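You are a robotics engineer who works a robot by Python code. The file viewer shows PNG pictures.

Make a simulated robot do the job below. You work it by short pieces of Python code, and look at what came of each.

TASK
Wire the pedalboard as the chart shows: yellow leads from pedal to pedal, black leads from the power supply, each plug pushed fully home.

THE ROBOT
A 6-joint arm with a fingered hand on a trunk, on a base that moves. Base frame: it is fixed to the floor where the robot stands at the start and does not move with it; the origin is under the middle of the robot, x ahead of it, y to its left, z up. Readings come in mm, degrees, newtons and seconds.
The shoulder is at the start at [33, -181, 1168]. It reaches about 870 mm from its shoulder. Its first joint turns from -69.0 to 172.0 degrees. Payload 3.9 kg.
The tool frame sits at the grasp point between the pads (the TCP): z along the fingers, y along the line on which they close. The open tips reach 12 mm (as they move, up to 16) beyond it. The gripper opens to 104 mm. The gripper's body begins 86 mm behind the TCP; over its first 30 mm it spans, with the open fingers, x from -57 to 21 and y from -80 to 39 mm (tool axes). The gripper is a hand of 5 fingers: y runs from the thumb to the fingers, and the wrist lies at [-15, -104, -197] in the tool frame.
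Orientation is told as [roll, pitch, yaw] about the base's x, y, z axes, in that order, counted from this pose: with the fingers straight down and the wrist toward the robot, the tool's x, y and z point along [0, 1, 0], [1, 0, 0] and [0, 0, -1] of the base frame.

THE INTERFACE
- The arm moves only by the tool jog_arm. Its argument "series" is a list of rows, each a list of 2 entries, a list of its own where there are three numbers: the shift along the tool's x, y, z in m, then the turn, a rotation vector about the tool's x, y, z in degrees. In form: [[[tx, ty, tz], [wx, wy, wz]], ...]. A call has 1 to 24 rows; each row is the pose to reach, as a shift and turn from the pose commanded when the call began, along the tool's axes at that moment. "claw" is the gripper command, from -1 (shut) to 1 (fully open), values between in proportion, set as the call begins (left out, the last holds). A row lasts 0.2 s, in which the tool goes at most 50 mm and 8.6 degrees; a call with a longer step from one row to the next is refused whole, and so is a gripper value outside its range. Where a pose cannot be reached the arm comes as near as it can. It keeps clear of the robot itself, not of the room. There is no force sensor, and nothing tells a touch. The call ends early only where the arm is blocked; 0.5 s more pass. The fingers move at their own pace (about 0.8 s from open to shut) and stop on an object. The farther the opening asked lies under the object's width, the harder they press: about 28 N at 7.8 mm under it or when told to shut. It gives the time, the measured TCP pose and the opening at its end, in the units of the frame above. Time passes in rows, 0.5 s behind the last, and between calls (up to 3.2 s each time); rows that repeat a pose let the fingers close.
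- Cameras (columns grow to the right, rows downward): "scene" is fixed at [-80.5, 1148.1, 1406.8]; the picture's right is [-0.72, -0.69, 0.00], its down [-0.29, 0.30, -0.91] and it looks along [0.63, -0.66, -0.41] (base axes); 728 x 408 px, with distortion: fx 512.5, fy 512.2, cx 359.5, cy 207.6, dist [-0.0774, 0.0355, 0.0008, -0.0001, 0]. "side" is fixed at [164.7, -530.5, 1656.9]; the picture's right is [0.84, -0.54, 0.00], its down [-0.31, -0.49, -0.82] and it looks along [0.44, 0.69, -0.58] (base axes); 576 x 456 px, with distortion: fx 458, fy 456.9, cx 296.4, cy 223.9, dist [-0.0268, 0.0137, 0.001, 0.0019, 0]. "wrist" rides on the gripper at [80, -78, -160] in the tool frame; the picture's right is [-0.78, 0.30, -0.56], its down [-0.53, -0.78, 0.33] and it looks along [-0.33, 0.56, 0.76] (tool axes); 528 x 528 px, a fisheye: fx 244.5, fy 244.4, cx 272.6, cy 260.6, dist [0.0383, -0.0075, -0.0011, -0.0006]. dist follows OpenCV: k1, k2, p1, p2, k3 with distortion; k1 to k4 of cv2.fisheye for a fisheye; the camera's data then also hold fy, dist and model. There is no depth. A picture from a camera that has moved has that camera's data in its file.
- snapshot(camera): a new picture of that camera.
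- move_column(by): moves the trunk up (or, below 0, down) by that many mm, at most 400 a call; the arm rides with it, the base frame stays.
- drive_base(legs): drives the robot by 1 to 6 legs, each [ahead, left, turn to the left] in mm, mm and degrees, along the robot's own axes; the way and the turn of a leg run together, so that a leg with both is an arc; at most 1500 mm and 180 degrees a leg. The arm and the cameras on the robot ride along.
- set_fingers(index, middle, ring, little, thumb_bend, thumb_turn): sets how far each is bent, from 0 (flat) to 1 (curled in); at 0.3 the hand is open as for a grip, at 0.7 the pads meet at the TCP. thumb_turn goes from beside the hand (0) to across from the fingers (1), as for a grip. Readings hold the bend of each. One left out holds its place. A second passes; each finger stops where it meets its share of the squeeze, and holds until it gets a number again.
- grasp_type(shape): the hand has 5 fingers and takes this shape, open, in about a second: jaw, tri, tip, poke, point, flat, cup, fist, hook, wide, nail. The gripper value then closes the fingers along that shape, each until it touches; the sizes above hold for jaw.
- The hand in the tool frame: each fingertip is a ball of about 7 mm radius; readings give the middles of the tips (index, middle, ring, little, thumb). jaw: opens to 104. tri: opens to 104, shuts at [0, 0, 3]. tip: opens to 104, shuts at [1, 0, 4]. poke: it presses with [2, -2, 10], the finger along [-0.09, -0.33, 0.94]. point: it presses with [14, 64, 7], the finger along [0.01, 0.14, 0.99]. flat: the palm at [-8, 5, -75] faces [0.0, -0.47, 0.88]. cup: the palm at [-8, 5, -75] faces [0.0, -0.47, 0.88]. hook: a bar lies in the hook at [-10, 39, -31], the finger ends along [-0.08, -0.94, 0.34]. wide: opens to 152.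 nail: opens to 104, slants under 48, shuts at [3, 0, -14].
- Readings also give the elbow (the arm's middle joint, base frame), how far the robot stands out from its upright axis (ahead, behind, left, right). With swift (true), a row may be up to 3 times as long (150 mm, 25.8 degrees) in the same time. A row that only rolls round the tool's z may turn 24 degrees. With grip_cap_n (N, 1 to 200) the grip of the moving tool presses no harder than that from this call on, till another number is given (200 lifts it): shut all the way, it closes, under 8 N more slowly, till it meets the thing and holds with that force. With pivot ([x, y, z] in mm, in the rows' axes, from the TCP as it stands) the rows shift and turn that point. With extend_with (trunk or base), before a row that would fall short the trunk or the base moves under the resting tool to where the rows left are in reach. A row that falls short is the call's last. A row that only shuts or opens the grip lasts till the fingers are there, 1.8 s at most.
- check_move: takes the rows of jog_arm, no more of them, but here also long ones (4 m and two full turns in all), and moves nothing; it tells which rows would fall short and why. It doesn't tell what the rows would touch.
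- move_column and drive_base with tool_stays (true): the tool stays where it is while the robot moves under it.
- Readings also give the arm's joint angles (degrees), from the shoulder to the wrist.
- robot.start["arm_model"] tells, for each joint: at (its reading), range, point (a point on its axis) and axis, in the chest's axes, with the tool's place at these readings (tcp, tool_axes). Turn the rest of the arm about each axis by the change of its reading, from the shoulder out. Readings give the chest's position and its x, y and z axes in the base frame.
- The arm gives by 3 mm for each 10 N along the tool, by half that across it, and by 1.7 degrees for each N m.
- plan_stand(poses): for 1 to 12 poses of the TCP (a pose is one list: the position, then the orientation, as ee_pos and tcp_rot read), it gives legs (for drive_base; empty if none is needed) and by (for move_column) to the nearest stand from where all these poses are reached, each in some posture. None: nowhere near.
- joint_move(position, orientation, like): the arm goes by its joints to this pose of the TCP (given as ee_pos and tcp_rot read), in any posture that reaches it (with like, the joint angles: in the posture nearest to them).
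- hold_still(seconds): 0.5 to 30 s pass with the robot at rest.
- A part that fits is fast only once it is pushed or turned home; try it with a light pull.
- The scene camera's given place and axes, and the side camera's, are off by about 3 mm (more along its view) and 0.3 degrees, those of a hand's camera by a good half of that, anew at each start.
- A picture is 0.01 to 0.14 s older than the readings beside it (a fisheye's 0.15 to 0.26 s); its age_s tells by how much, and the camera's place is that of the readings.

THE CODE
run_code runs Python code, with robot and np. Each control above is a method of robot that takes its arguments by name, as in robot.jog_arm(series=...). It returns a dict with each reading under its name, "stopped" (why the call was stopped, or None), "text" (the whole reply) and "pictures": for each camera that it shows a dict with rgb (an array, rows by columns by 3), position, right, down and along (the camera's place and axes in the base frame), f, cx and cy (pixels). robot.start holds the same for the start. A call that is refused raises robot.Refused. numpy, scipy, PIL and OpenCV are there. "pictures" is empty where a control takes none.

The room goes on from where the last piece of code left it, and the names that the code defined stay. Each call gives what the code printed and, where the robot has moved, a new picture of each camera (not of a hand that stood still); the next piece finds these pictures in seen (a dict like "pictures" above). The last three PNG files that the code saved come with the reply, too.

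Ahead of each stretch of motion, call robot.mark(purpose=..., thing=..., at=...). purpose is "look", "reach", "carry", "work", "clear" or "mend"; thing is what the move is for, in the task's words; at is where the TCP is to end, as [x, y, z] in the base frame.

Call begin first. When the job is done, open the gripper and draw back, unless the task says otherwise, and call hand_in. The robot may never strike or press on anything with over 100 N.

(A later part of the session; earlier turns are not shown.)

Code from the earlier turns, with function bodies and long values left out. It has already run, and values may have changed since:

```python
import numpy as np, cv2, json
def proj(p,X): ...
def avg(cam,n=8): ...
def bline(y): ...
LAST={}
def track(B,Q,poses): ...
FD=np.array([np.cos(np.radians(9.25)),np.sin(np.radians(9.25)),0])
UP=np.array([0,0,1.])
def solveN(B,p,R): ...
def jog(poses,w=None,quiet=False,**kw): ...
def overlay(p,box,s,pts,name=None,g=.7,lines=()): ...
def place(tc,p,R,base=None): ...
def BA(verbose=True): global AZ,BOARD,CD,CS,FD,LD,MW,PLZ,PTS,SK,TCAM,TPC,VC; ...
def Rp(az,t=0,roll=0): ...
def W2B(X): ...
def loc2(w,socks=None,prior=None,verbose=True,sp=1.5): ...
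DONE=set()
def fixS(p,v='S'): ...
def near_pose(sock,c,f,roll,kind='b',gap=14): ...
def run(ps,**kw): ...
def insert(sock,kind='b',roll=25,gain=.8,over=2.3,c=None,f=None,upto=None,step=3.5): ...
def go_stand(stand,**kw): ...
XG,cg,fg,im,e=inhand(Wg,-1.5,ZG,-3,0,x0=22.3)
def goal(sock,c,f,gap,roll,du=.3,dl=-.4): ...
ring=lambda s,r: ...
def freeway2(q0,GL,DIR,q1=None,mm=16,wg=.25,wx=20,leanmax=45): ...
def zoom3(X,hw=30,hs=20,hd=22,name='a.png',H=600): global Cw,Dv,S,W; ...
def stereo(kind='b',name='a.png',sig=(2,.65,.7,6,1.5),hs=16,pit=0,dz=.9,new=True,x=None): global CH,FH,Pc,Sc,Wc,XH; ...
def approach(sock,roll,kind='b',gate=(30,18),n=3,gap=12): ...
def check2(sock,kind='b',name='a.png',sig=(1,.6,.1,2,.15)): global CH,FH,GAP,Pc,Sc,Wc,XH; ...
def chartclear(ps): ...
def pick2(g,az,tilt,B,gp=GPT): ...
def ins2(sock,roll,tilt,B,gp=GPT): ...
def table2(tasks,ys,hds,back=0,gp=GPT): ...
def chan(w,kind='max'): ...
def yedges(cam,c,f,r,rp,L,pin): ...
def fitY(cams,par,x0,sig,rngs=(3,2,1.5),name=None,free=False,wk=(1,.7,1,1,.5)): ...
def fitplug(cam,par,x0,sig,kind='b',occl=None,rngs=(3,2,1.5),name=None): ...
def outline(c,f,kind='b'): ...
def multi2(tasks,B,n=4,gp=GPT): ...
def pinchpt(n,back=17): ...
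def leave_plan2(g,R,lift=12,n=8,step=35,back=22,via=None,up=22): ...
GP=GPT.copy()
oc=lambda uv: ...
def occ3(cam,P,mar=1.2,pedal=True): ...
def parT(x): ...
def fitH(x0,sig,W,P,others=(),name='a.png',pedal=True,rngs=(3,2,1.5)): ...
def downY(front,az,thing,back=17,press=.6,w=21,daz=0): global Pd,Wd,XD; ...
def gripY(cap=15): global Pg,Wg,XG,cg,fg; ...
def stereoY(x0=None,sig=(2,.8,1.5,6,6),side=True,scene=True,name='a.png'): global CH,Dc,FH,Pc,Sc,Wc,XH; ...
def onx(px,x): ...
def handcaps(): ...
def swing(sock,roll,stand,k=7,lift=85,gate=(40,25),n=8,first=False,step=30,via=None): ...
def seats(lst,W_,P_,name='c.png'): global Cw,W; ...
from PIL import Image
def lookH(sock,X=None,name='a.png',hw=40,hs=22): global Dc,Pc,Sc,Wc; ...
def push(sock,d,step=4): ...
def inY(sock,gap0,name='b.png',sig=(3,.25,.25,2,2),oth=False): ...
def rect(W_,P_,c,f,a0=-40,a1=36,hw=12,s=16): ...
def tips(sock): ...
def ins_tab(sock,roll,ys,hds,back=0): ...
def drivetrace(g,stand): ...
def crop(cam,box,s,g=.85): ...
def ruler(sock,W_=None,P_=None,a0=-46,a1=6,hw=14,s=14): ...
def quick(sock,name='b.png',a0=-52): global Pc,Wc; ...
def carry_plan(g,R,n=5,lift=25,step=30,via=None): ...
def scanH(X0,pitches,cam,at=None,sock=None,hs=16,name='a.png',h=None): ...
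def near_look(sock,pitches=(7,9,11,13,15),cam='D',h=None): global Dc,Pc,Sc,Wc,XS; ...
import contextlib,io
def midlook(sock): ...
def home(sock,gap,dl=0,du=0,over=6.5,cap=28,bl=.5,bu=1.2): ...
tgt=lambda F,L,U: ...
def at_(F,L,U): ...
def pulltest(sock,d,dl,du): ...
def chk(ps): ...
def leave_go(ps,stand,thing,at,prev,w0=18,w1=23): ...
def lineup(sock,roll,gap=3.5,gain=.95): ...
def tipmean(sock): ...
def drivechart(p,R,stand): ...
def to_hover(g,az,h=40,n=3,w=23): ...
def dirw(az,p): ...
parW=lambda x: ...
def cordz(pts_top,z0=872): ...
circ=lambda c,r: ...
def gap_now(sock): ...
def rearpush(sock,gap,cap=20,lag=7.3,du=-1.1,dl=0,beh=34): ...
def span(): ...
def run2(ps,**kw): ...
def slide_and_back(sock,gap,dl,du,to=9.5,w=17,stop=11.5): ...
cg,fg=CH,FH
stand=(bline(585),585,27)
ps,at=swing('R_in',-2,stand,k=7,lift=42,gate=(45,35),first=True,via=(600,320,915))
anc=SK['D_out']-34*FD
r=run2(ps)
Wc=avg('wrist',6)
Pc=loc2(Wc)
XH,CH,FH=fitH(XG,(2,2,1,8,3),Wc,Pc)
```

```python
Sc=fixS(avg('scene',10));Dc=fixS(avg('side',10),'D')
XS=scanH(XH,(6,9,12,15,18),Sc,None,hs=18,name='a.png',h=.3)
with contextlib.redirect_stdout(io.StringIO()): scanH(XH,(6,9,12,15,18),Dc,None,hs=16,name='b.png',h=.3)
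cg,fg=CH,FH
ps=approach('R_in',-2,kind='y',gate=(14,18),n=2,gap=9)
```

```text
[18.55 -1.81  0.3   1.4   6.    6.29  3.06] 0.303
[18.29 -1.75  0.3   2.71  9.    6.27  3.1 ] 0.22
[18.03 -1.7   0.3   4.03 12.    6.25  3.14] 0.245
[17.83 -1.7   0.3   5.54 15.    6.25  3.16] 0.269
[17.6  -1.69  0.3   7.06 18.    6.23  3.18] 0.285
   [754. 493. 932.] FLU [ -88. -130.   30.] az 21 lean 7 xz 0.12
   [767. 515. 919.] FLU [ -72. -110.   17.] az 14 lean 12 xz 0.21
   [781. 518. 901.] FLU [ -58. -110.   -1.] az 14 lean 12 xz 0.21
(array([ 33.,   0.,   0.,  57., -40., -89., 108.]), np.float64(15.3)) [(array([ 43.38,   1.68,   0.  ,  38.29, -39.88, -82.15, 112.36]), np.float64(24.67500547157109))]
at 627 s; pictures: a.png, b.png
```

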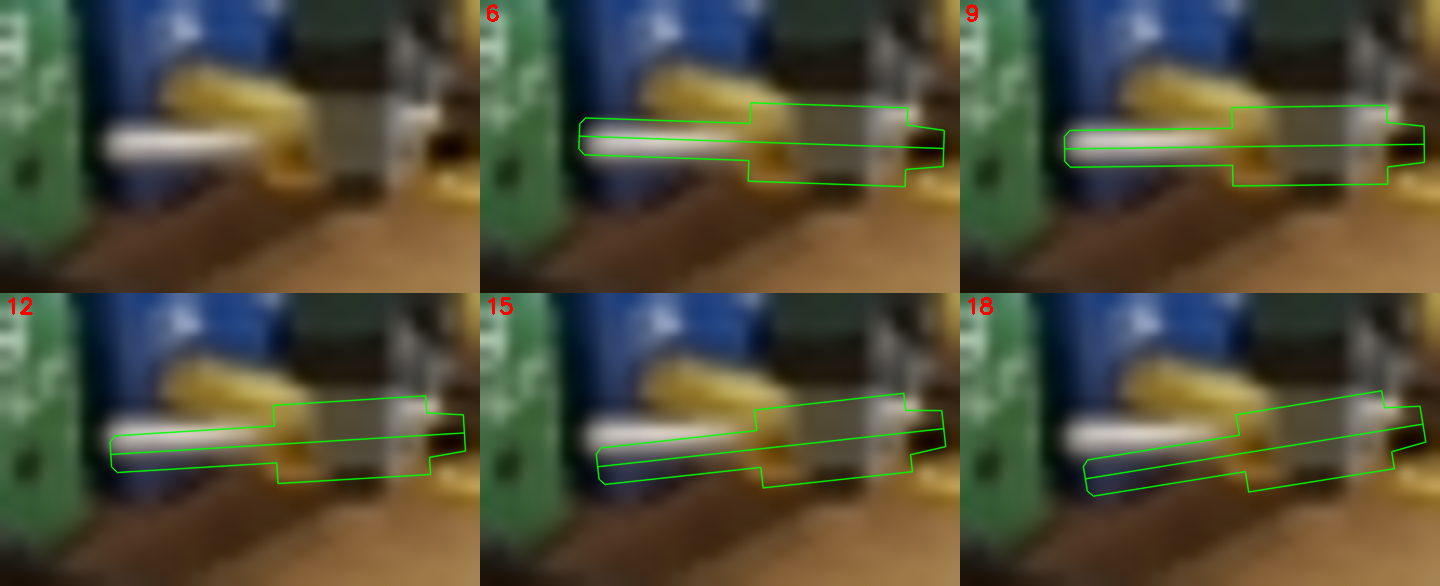

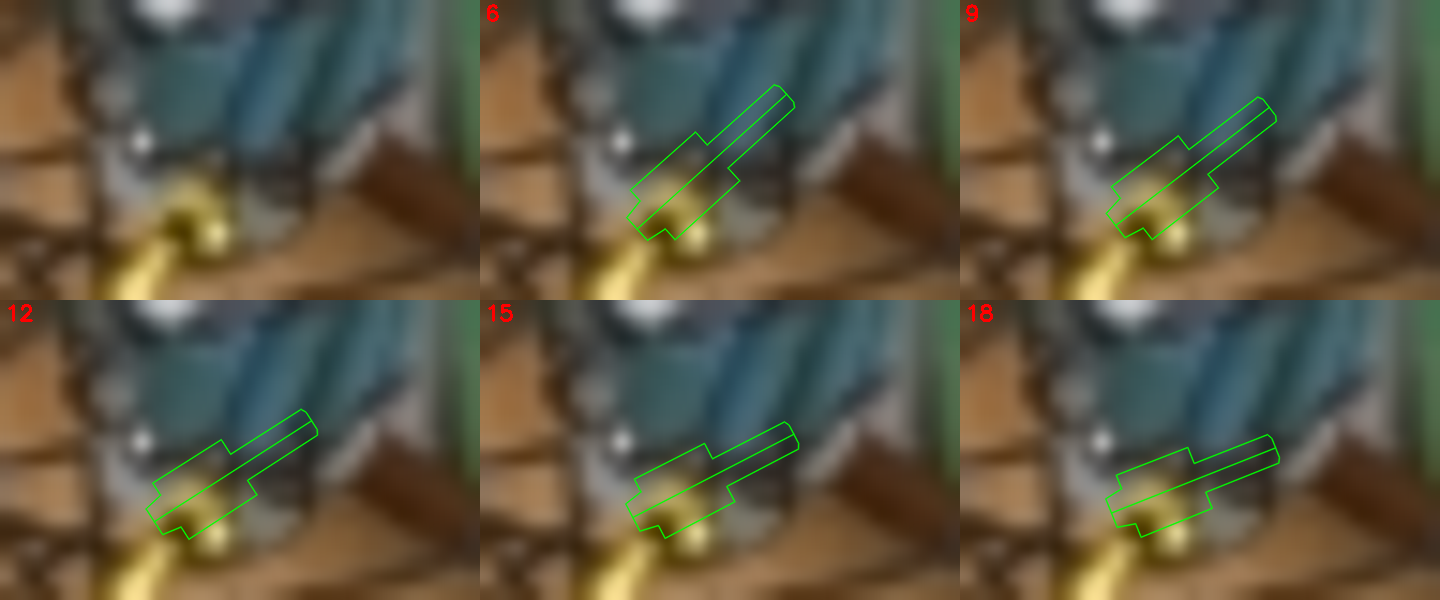

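```python
XH=np.array([18.3,-1.9,.3,1.5,9.]);CH,FH=parT(XH);cg,fg=CH,FH
ps=approach('R_in',-2,kind='y',gate=(14,18),n=2,gap=8)
robot.mark(purpose='carry',thing='yellow plug to reverb in',at=[float(v) for v in ps[-1][0]])
run(ps);near_look('R_in',pitches=(5,7,9,11,13))
```

```text
[755. 493. 931.] FLU [ -87. -130.   30.] az 20 lean 6 xz 0.09
   [768. 515. 919.] FLU [ -71. -110.   18.] az 11 lean 9 xz 0.16
   [781. 518. 901.] FLU [ -57. -110.   -0.] az 11 lean 9 xz 0.16
(array([ 36.,   1.,   0.,  52., -39., -91., 109.]), np.float64(14.7)) [(array([ 48.24,   1.7 ,   0.  ,  30.  , -39.1 , -83.23, 114.4 ]), np.float64(21.463160957399904))]
6 (array([ 36.,   1.,   0.,  52., -39., -91., 109.]), np.float64(14.7))
t 628.4 stopped None pos [781.  517.1 906.2] err(F,L,U) [ 1.17 -0.57  1.04] rot [ 0.01 -0.05  0.05] w 10.4 q [36.1, 0.5, 0.0, 51.7, -39.5, -91.2, 109.2]
loc-read [-1.01 -0.35 -0.51 -0.06 -0.01 -0.14] | loc-cmd FLU [ 0.65 -0.92  0.25] [-0.05 -0.13 -0.08] | socks 0  knobs 6 0.12
[[0.6, 9.6, 3.6], [0.8, -13.7, 2.7]]
[18.7  -1.89  0.3  -1.17  5.    6.49  3.99] 0.37 tip [-7.9  0.6  3. ] dir [2.7 4. ]
[18.58 -1.89  0.3  -0.3   7.    6.5   4.04] 0.315 tip [-7.9 -0.2  1.4] dir [1.8 2.1]
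[18.42 -1.88  0.3   0.55  9.    6.51  4.09] 0.217 tip [-8.  -1.  -0.3] dir [0.9 0.1]
[18.26 -1.86  0.3   1.27 11.    6.51  4.2 ] 0.199 tip [-8.2 -1.7 -2. ] dir [ 0.1 -1.9]
[18.12 -1.84  0.3   2.08 13.    6.52  4.26] 0.228 tip [-8.4 -2.5 -3.6] dir [-0.8 -3.9]
at 628 s; pictures: scene, wrist, side, a.png, b.png, c.png
```

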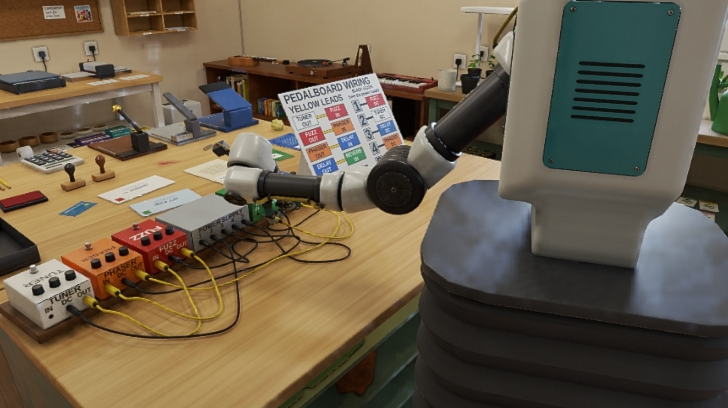

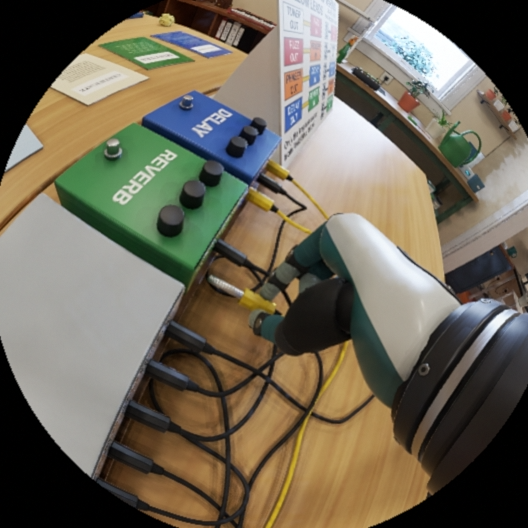

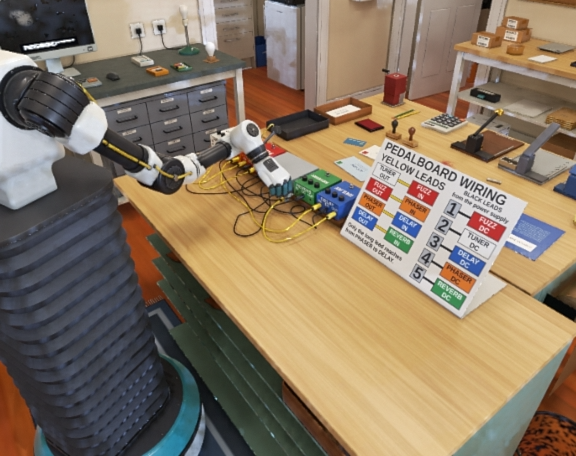

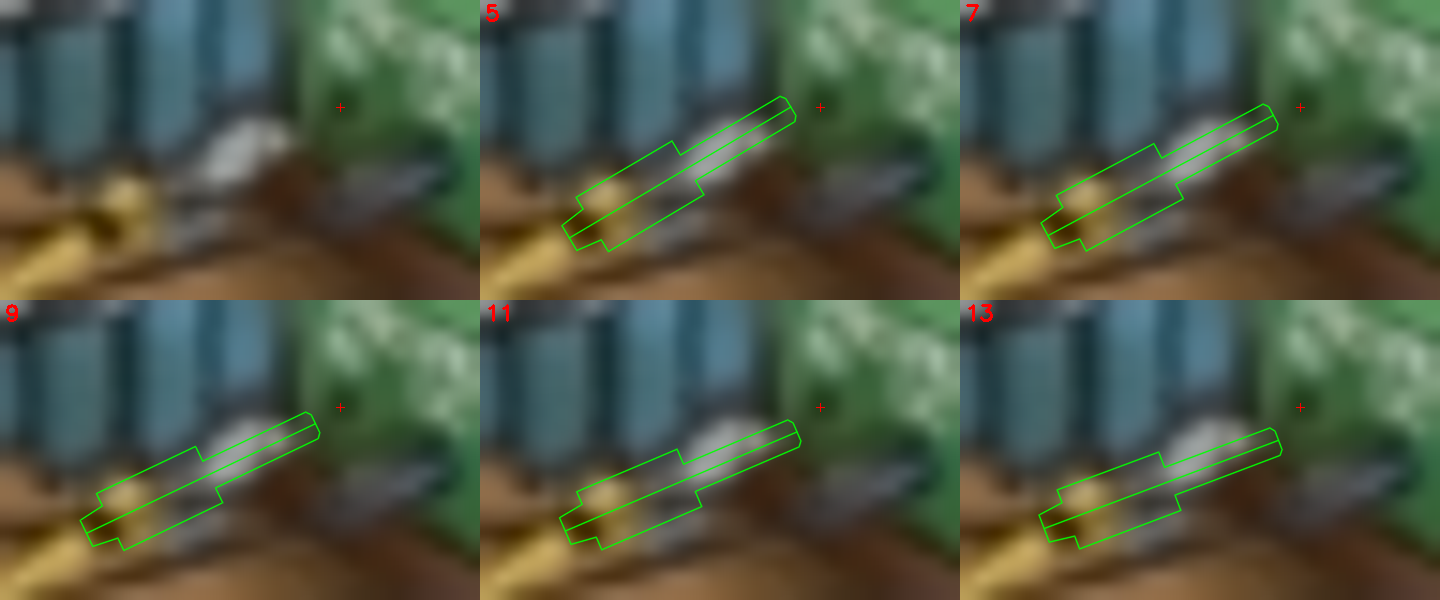

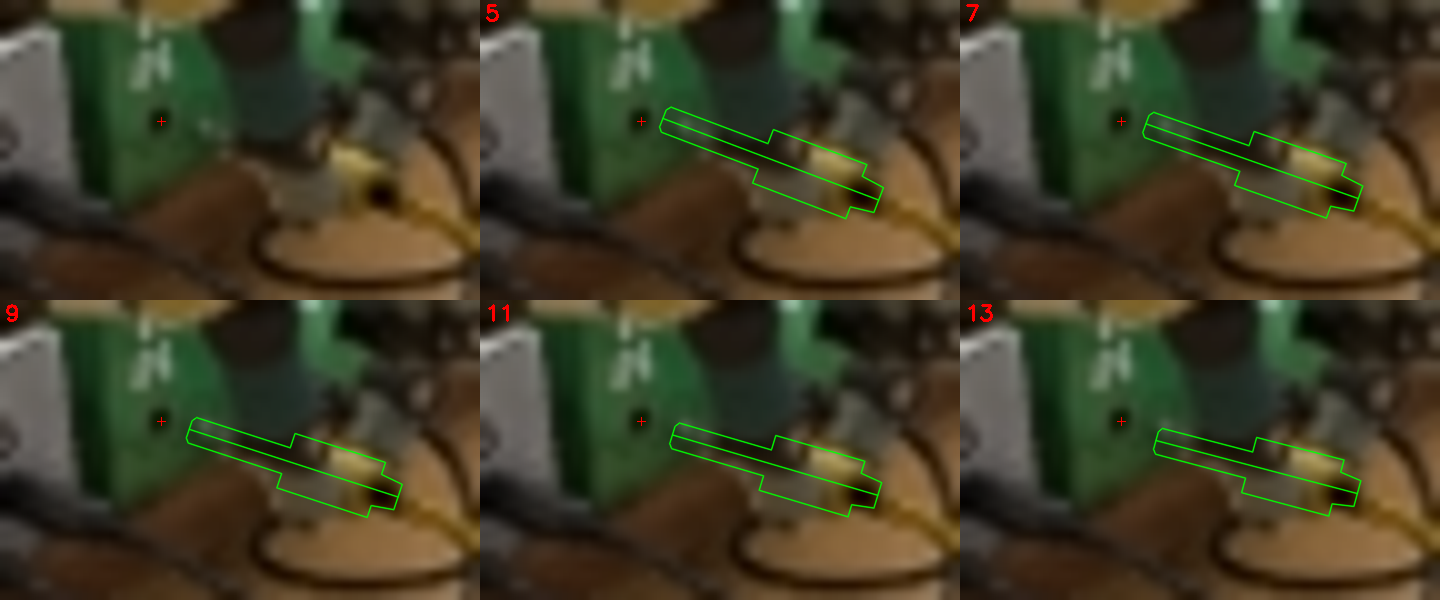

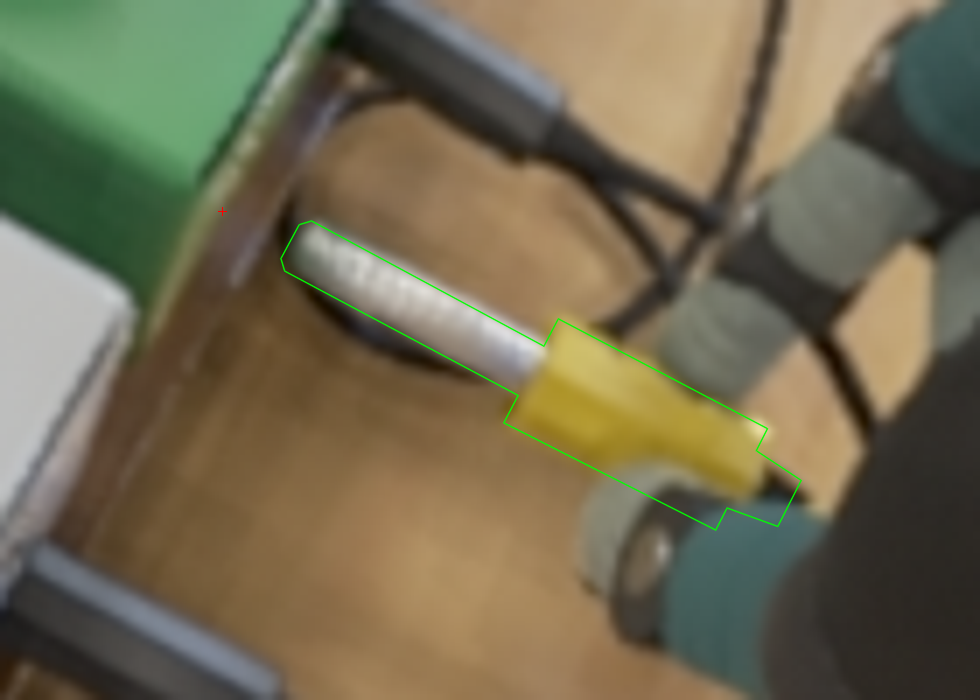

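```python
XH=XS[2].copy();XH[3]+=.35;CH,FH=parT(XH)
insert('R_in',kind='y',roll=-2,gain=.85,upto=21,step=4);x=midlook('R_in')
```

```text
5 (array([ 40.,   1.,   0.,  44., -39., -89., 111.]), np.float64(23.4))
t 629.6 stopped None pos [797.2 520.3 905.8] err(F,L,U) [ 0.46 -1.53  0.23] rot [-0.13 -0.16 -0.01] w 10.5 q [40.7, 1.0, 0.0, 43.8, -39.1, -88.8, 111.4]
loc-read [-2.49  0.45  0.04  0.03 -0.04  0.  ] | loc-cmd FLU [-1.23 -1.27  0.5 ] [-0.04 -0.13 -0.01] | socks 0  knobs 4 0.11
tip-socket FLU [ 7.31 -0.49  0.3 ] front [-22.89  -0.57   0.29] dir L,U deg [0.15 0.02]
gap,dl,du,aL,aU [22.99 -0.51  0.06 -0.34 -0.25] 0.23 | pinch d 18.3 axis-pinch (L,U) [ 2.22 -0.41]
i [0.6 9.6 3.6] [-41.55 -12.07   1.32]
t [  0.8 -13.7   2.7] [-41.91  11.24   1.42]
chest [ 108.2  571.4 1347.1]
at 630 s; pictures: scene, wrist, side, a.png, b.png
```

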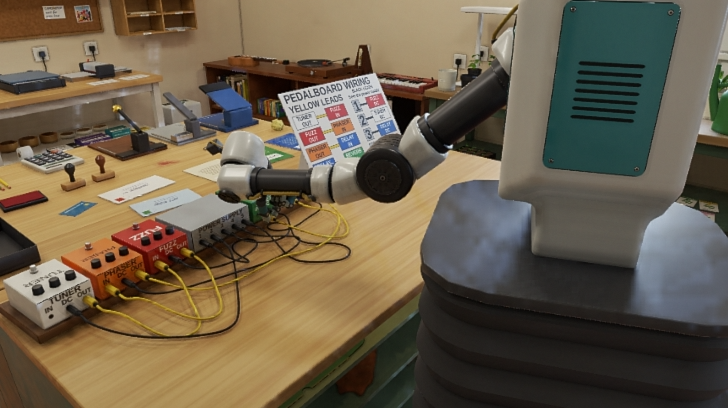

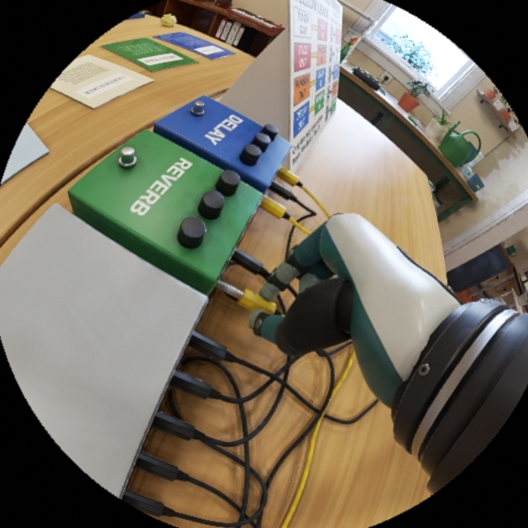

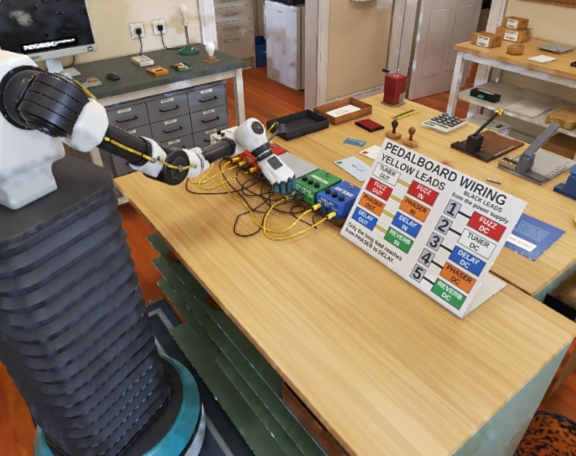

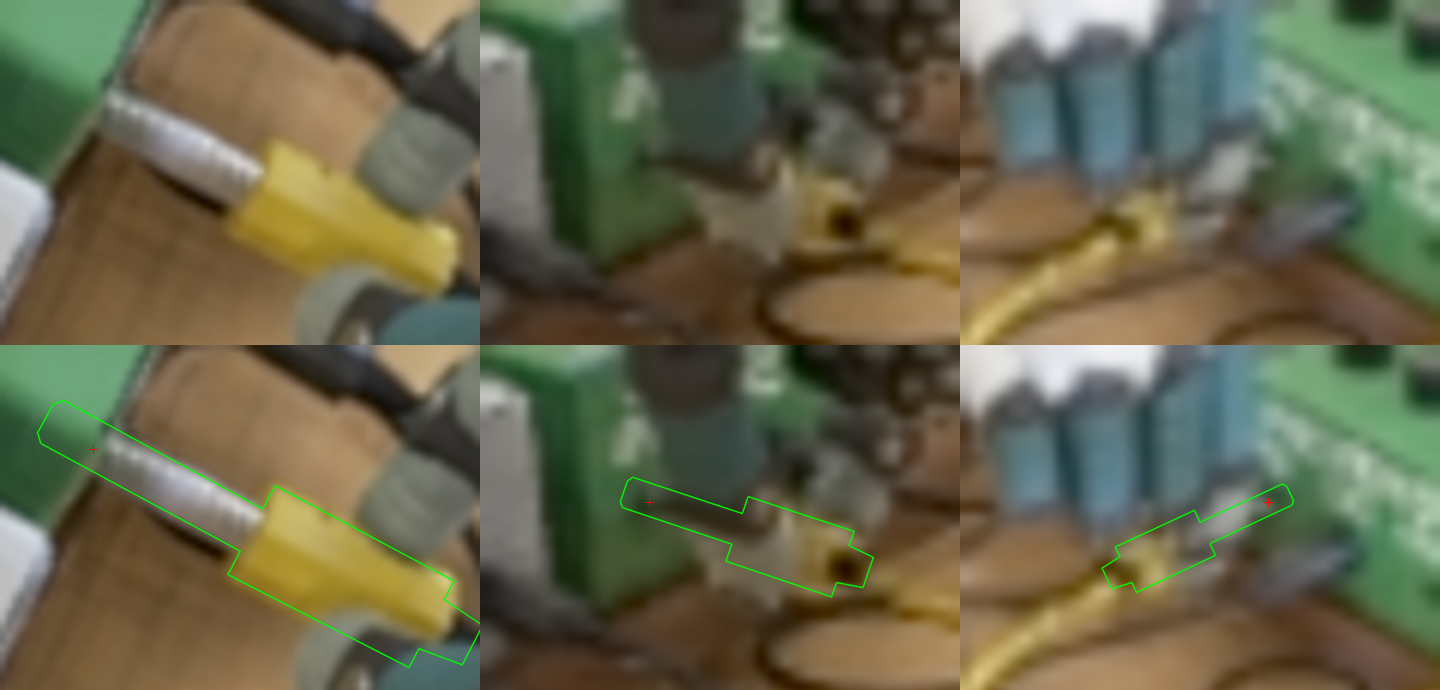

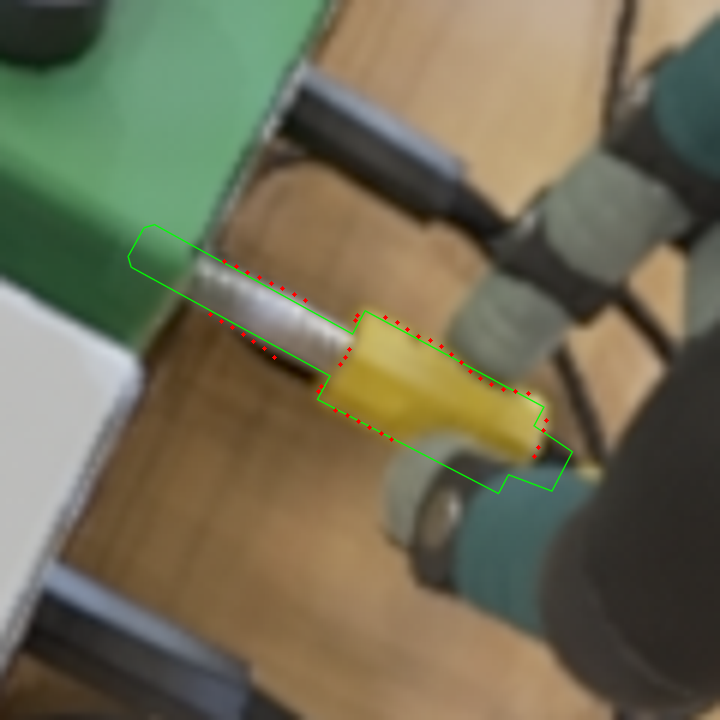

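```python
slide_and_back('R_in',23.0,.3,0)
```

```text
t 630.7 stopped None pos [808.5 523.4 906.3] err(F,L,U) [-1.39 -0.59  0.73] rot [-0.07  0.06 -0.12] w 8.8 q [44.3, 1.3, 0.0, 37.2, -38.9, -86.5, 113.0]
[[0.6, 9.6, 3.6], [-1.5, -12.8, 2.7]]
t 632.2 stopped None pos [793.  522.5 906.4] err(F,L,U) [ 0.62 -0.27  2.43] rot [-0.04 -0.14 -0.01] w 15.1 q [39.8, 0.7, 0.0, 45.2, -39.3, -89.2, 111.2]
loc-read [-0.6   0.08 -1.16 -0.19 -0.02 -0.09] | loc-cmd FLU [ 1.1  -0.28  1.22] [-0.16 -0.15 -0.11] | socks 0  knobs 6 0.16
i [-0.3 15.   4. ] [-43.93 -14.94   0.12]
t [ -1.2 -16.    2.6] [-45.54  16.06   0.21]
chest [ 108.3  571.4 1346. ]
gap 12.699999999999836 tips [-44.73   0.56   0.16]
at 632 s; pictures: scene, wrist, side, b.png
```

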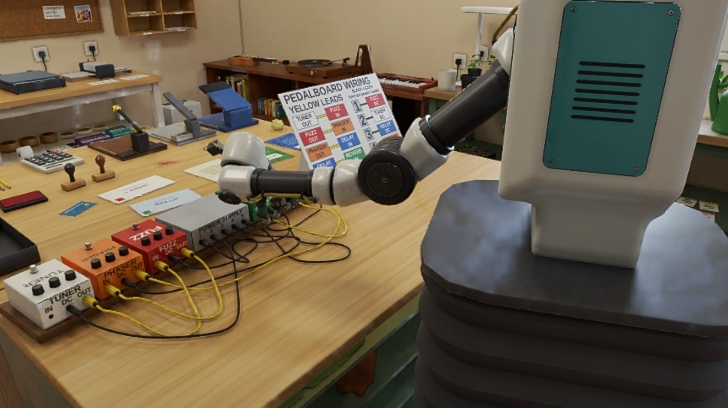

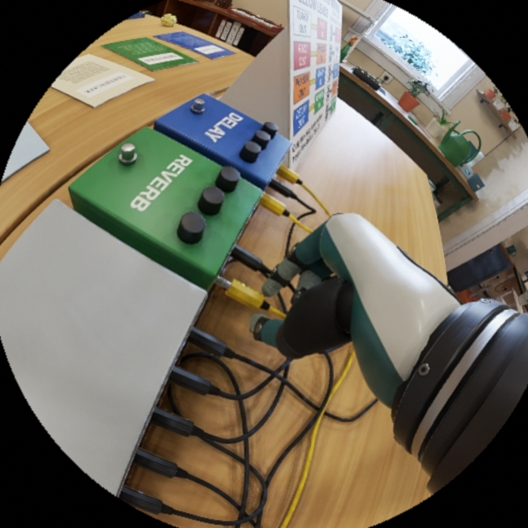

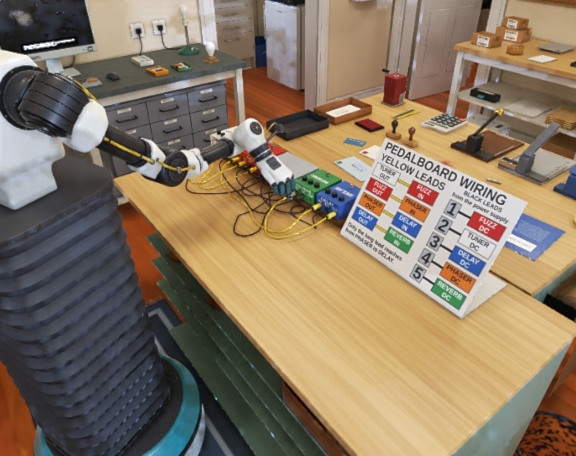

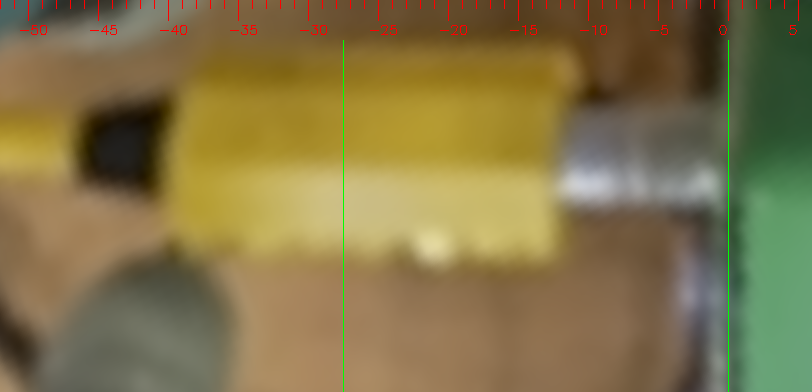

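```python
rearpush('R_in',12.6,lag=8.2,dl=.2,beh=34.5)
```

```text
t 635.7 stopped None pos [805.7 524.7 903.5] err(F,L,U) [-6.82 -0.68 -1.41] rot [-0.14  0.45 -0.44] w 0.0 q [45.1, 1.1, 0.0, 35.1, -39.0, -86.1, 113.8]
loc-read [-0.91 -0.39 -0.67 -0.06 -0.02  0.  ] | loc-cmd FLU [-7.38 -1.12 -1.57] [-0.15  0.47 -0.42] | socks 0  knobs 4 0.11
i [0.8 7.1 4.5] [-31.11  -7.35  -2.39]
t [-2.5 -8.   1.8] [-34.94   7.78  -0.73]
chest [ 103.8  570.2 1347.5]
gap -0.3000000000003489
at 636 s; pictures: scene, wrist, side, b.png
```

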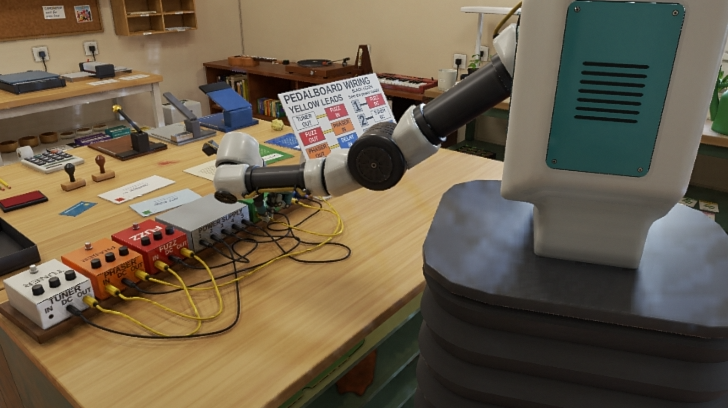

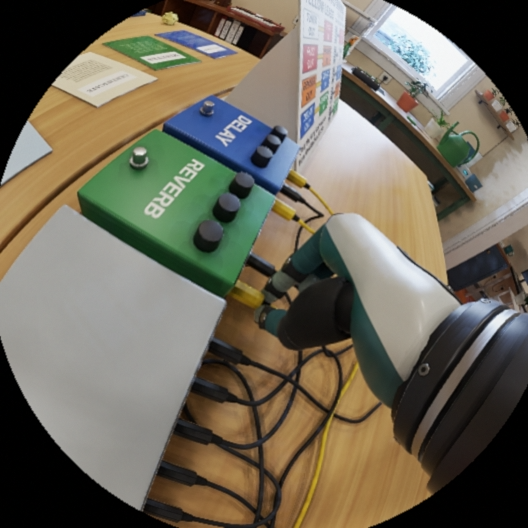

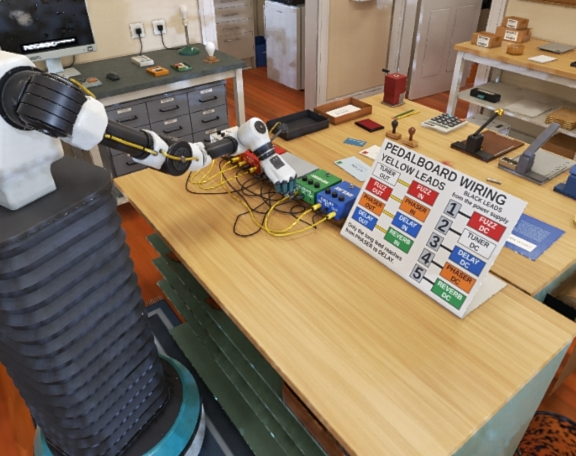

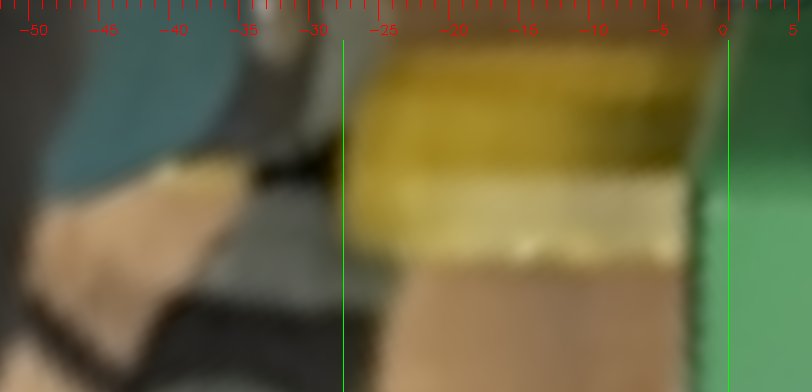

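```python
pulltest('R_in',13,-1,-1.5)
```

```text
t 636.5 stopped None pos [803.3 524.6 903.1] err(F,L,U) [ 3.79  0.61 -0.31] rot [ 0.   -0.34 -0.11] w 0.0 q [41.8, 0.9, 0.0, 41.4, -39.3, -87.7, 112.4]
loc-read [-0.78 -0.31 -0.15  0.01  0.01 -0.07] | loc-cmd FLU [ 3.07 -0.33  0.29] [ 0.07 -0.33 -0.17] | socks 0  knobs 5 0.1
i [1.7 6.  4.6] [-32.69  -6.42  -2.  ]
t [ 0.3 -7.8  1.4] [-34.8    7.44   0.47]
chest [ 110.2  570.7 1346.5]
at 636 s; pictures: scene, wrist, side, b.png
```

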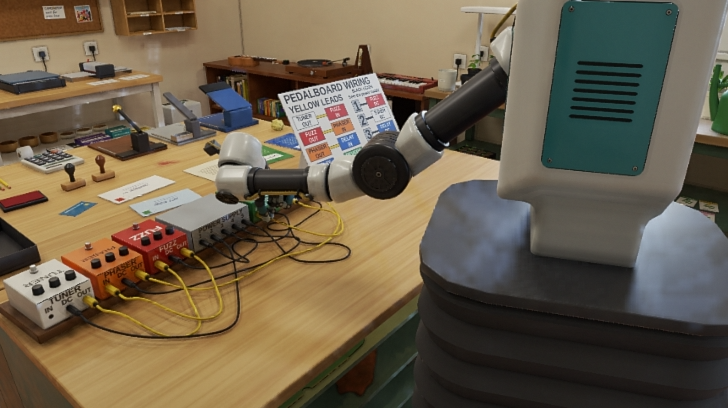

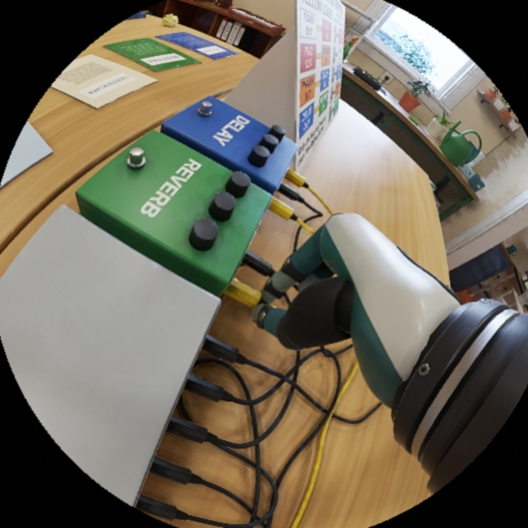

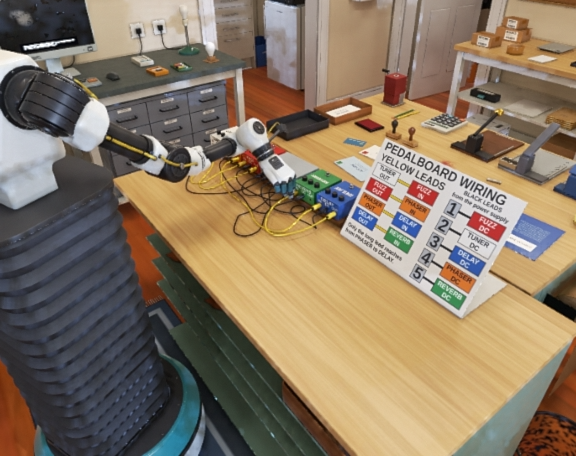

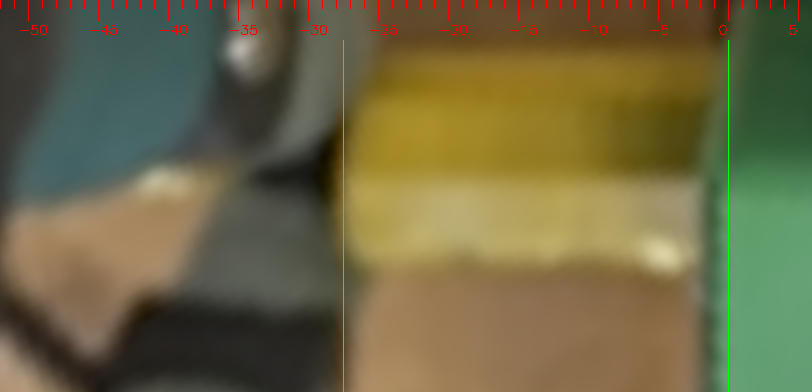

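```python
DONE.add('R_in'); print(len(DONE))
gv=np.array([660,560,1020.]);Rv=Rp(50,14)
ps=leave_plan2(gv,Rv,lift=10,n=4);chk(ps);print(chartclear(ps));print([W2B(p+R@GP).round().tolist() for p,R in ps])
```

```text
18
   [755. 537. 963.] FLU [-80. -87.  61.] az 21 lean 10 xz 0.18
   [730. 549. 987.] FLU [-102.  -70.   85.] az 31 lean 12 xz 0.2
   [ 698.  558. 1005.] FLU [-133.  -56.  103.] az 41 lean 13 xz 0.22
   [ 660.  560. 1020.] FLU [-170.  -48.  118.] az 50 lean 14 xz 0.24
13 (array([ 13., -11.,   0., 113., -39., -94.,  57.]), np.float64(12.1)) 12.074831461244258
would fall short: row 13 (row 13: the arm would meet the robot's body; short by 11.0 mm and 2.0 degrees; the last pose is in reach with the trunk moved by -100.0 mm; with extend_with the robot looks for a place from which the rows are in reach)
[999, 999, 999, 999, 999, 999, 999, 999, 999, 999, 999, 999, 999]
[[-37.0, -107.0, -2.0], [-37.0, -107.0, -2.0], [-40.0, -107.0, 5.0], [-43.0, -107.0, 13.0], [-47.0, -107.0, 20.0], [-58.0, -107.0, 27.0], [-69.0, -107.0, 34.0], [-73.0, -99.0, 45.0], [-84.0, -84.0, 65.0], [-101.0, -71.0, 84.0], [-126.0, -60.0, 99.0], [-155.0, -52.0, 112.0], [-170.0, -48.0, 118.0]]
at 636 s; pictures: scene, wrist, side
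```

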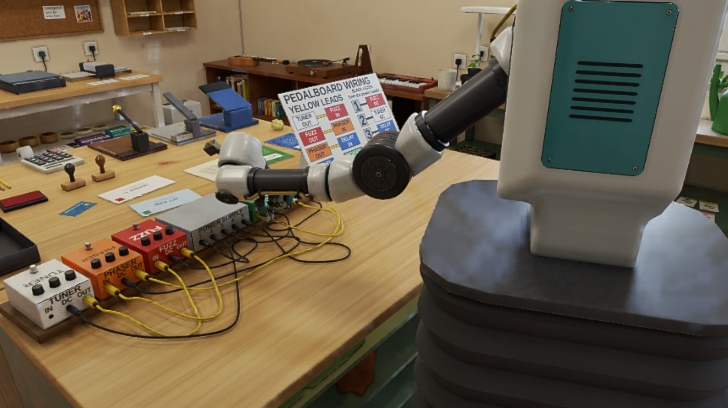

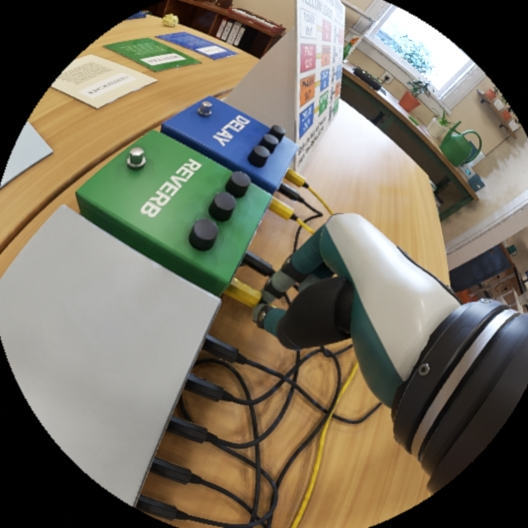

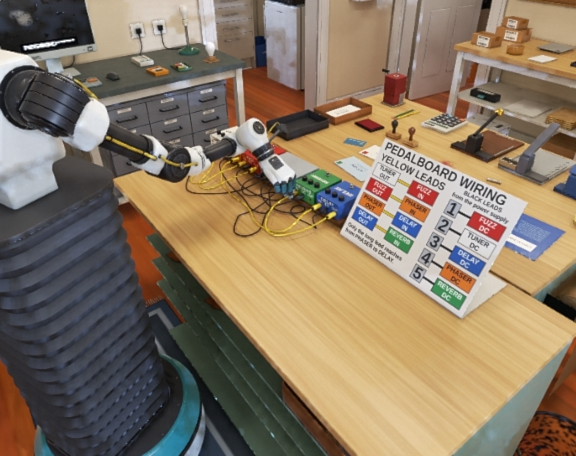

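```python
gv=np.array([715,560,1020.]);Rv=Rp(70,14)
ps=leave_plan2(gv,Rv,lift=10,n=4);ok=chk(ps);print(chartclear(ps));print([W2B(p+R@GP).round().tolist() for p,R in ps])
```

```text
[770. 531. 963.] FLU [-66. -94.  61.] az 23 lean 10 xz 0.17
   [760. 542. 987.] FLU [-74. -82.  85.] az 37 lean 13 xz 0.21
   [ 741.  552. 1005.] FLU [-92. -69. 103.] az 53 lean 14 xz 0.24
   [ 715.  560. 1020.] FLU [-116.  -57.  118.] az 70 lean 14 xz 0.24
16 (array([ 17.,   3.,   0., 110., -15., -91.,  46.]), np.float64(17.0)) 23.526110414593504
every row is in reach
[999, 999, 999, 999, 999, 999, 999, 999, 999, 999, 999, 999, 999, 999, 999, 999]
[[-37.0, -107.0, -2.0], [-37.0, -107.0, -2.0], [-40.0, -107.0, 5.0], [-43.0, -107.0, 13.0], [-47.0, -107.0, 20.0], [-58.0, -107.0, 27.0], [-69.0, -107.0, 34.0], [-68.0, -103.0, 41.0], [-67.0, -96.0, 56.0], [-69.0, -90.0, 69.0], [-73.0, -83.0, 82.0], [-80.0, -77.0, 92.0], [-89.0, -71.0, 100.0], [-99.0, -66.0, 108.0], [-110.0, -60.0, 115.0], [-116.0, -57.0, 118.0]]
at 636 s; pictures: scene, wrist, side
```

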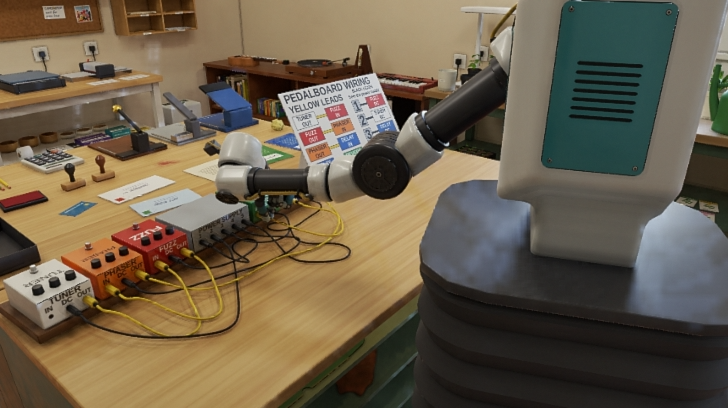

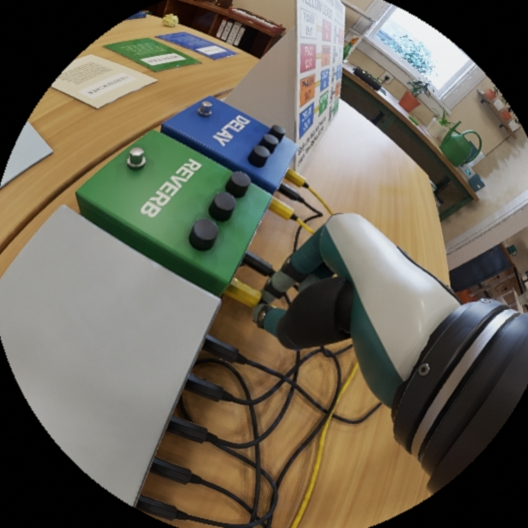

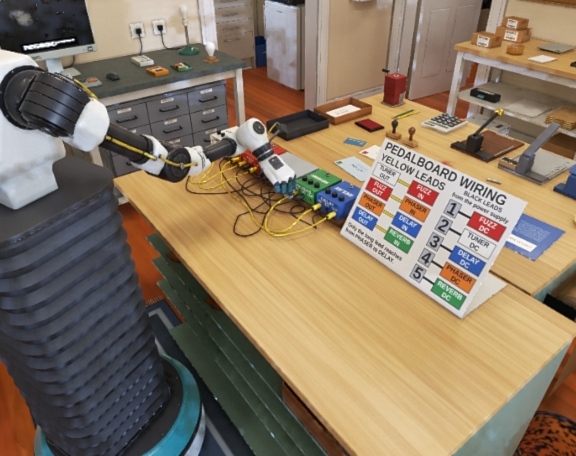

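```python
robot.mark(purpose='clear',thing='yellow plug in reverb in',at=[float(v) for v in ps[-1][0]])
r=jog(ps[:9],w=18,quiet=True);assert not r['stopped']
r=jog(ps[9:],claw=1.0)
Wc=avg('wrist',10);Pc=loc2(Wc);Image.fromarray(np.clip(Wc['f32'],0,255).astype(np.uint8)).resize((1320,1320),Image.BICUBIC).save('a.png')
```

```text
t 641.2 stopped None pos [ 715.5  557.7 1024.2] err(F,L,U) [ 1.07 -0.66  0.56] rot [ 0.06 -0.13 -0.1 ] w 103.9 q [17.5, 3.0, 0.0, 108.9, -15.3, -91.0, 46.6]
loc-read [0. 0. 0. 0. 0. 0.] | loc-cmd FLU [ 1.68 -1.04  0.98] [ 0.03 -0.08 -0.11] | socks 0  knobs 0
at 641 s; pictures: scene, wrist, side, a.png
```

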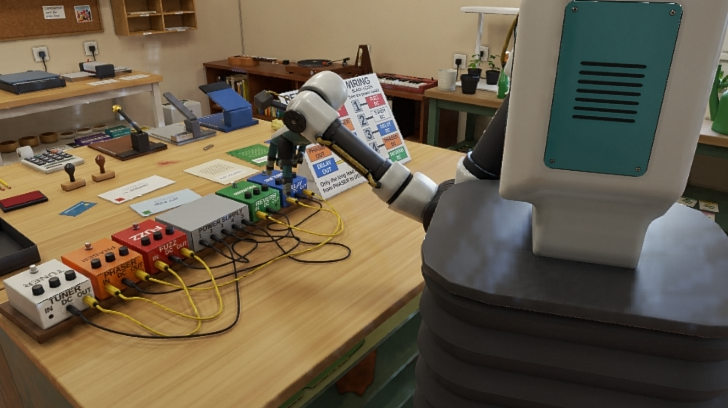

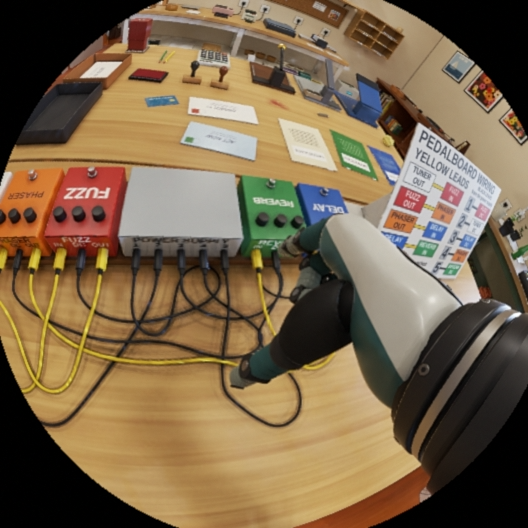

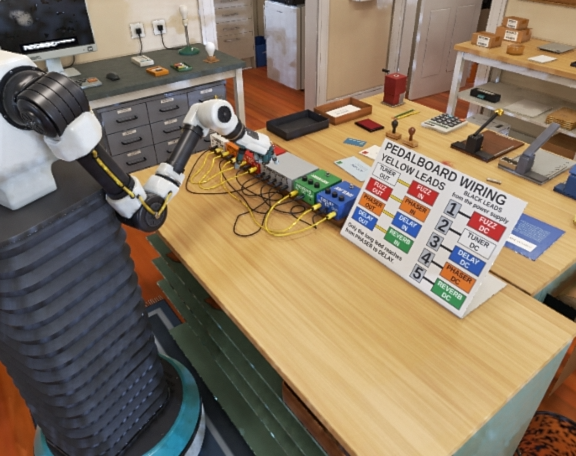

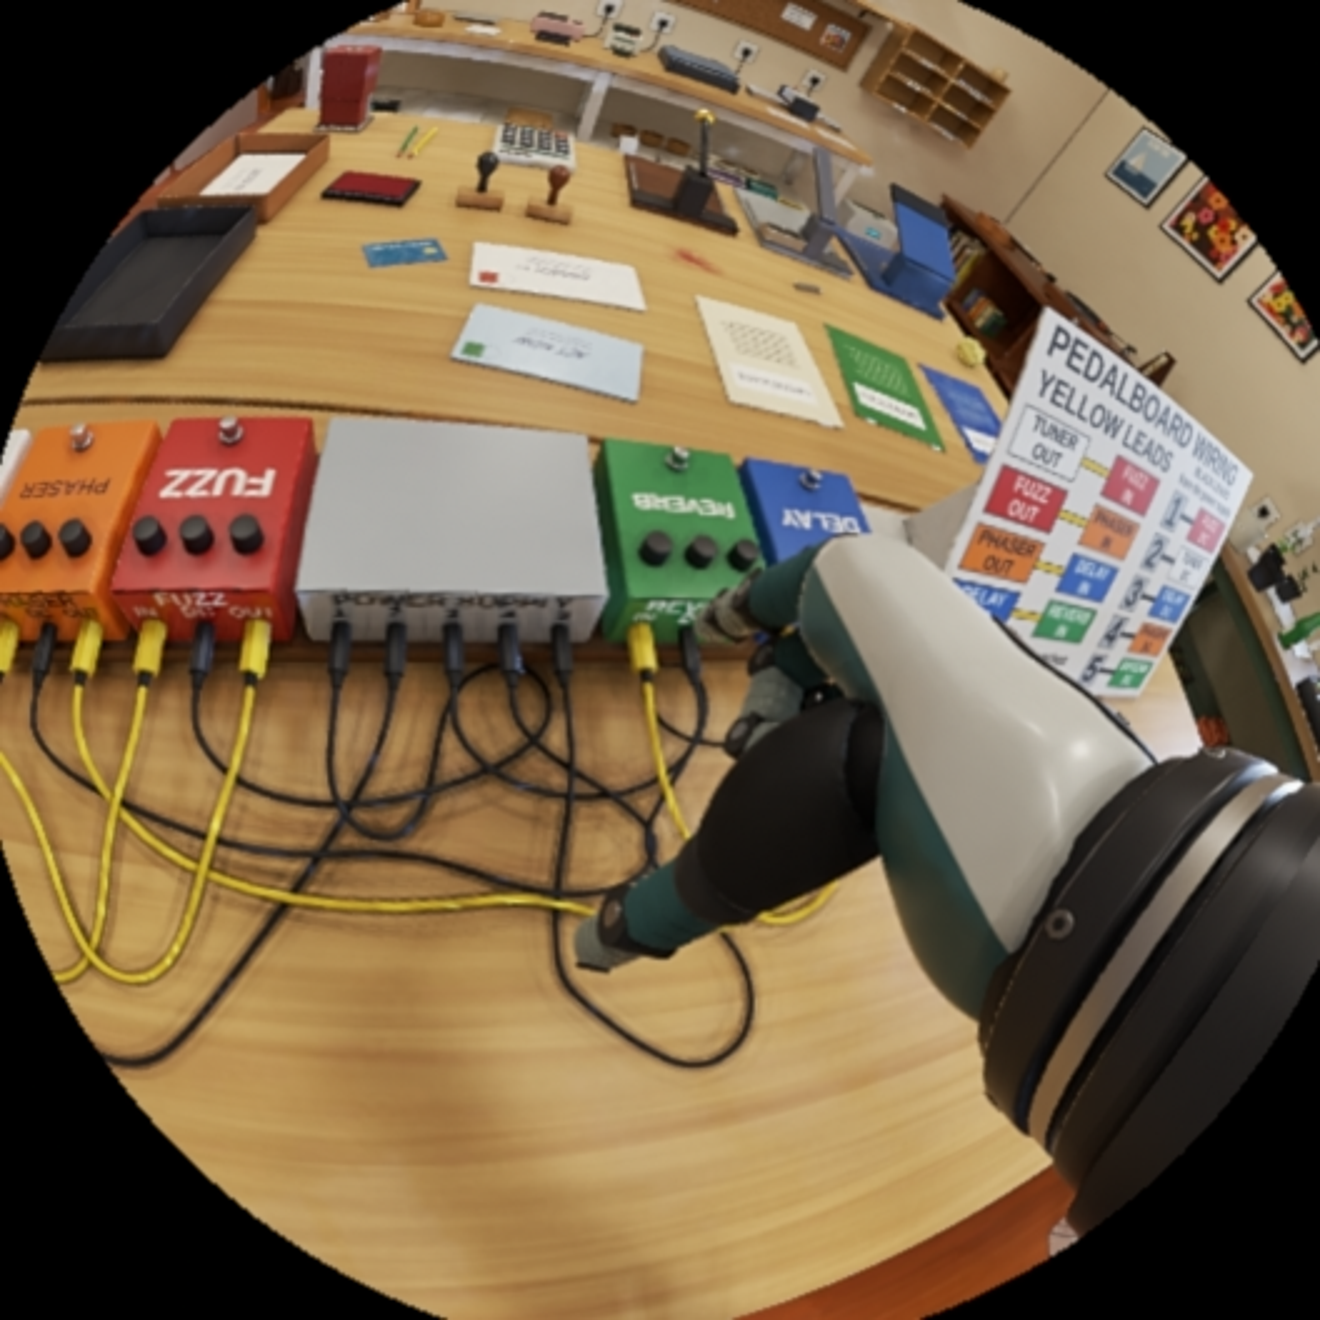

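```python
Sc=fixS(avg('scene',20));Dc=fixS(avg('side',20),'D');Cw=place(TCAM,*Pc,Wc)
def tiles(cam,lst,h,s,n):
    ims=[]
    for s_ in lst:
        u=proj(cam,SK[s_]-12*FD)[0].round().astype(int);k='b' if s_[0]=='S' or s_.endswith('dc') else 'y'
        box=(u[0]-h,u[1]-h,u[0]+h,u[1]+h)
        a=overlay(cam,box,s,[],g=.7);b=overlay(cam,box,s,[],g=.7,lines=[outline(SK[s_],FD,k)(cam)]);cv2.putText(a,s_,(5,18),0,.6,(255,255,255),2);ims.append(np.vstack([a,b]))
    while len(ims)%n: ims.append(ims[0]*0)
    return np.vstack([np.hstack(ims[i:i+n]) for i in range(0,len(ims),n)])
Image.fromarray(tiles(Sc,['T_dc','T_out','P_in','P_dc','P_out','F_in','F_dc','F_out','R_in','R_dc'],14,9,5)).save('a.png')
Image.fromarray(tiles(Cw,['P_dc','P_out','F_in','F_dc','F_out','S1','S2','S3','S4','S5','R_in','R_dc'],15,7.4,6)).save('b.png')
Image.fromarray(tiles(Dc,['R_in','R_dc','D_in','D_dc','D_out'],12,11,5)).save('c.png')
```

```text
at 641 s; pictures: a.png, b.png, c.png
```

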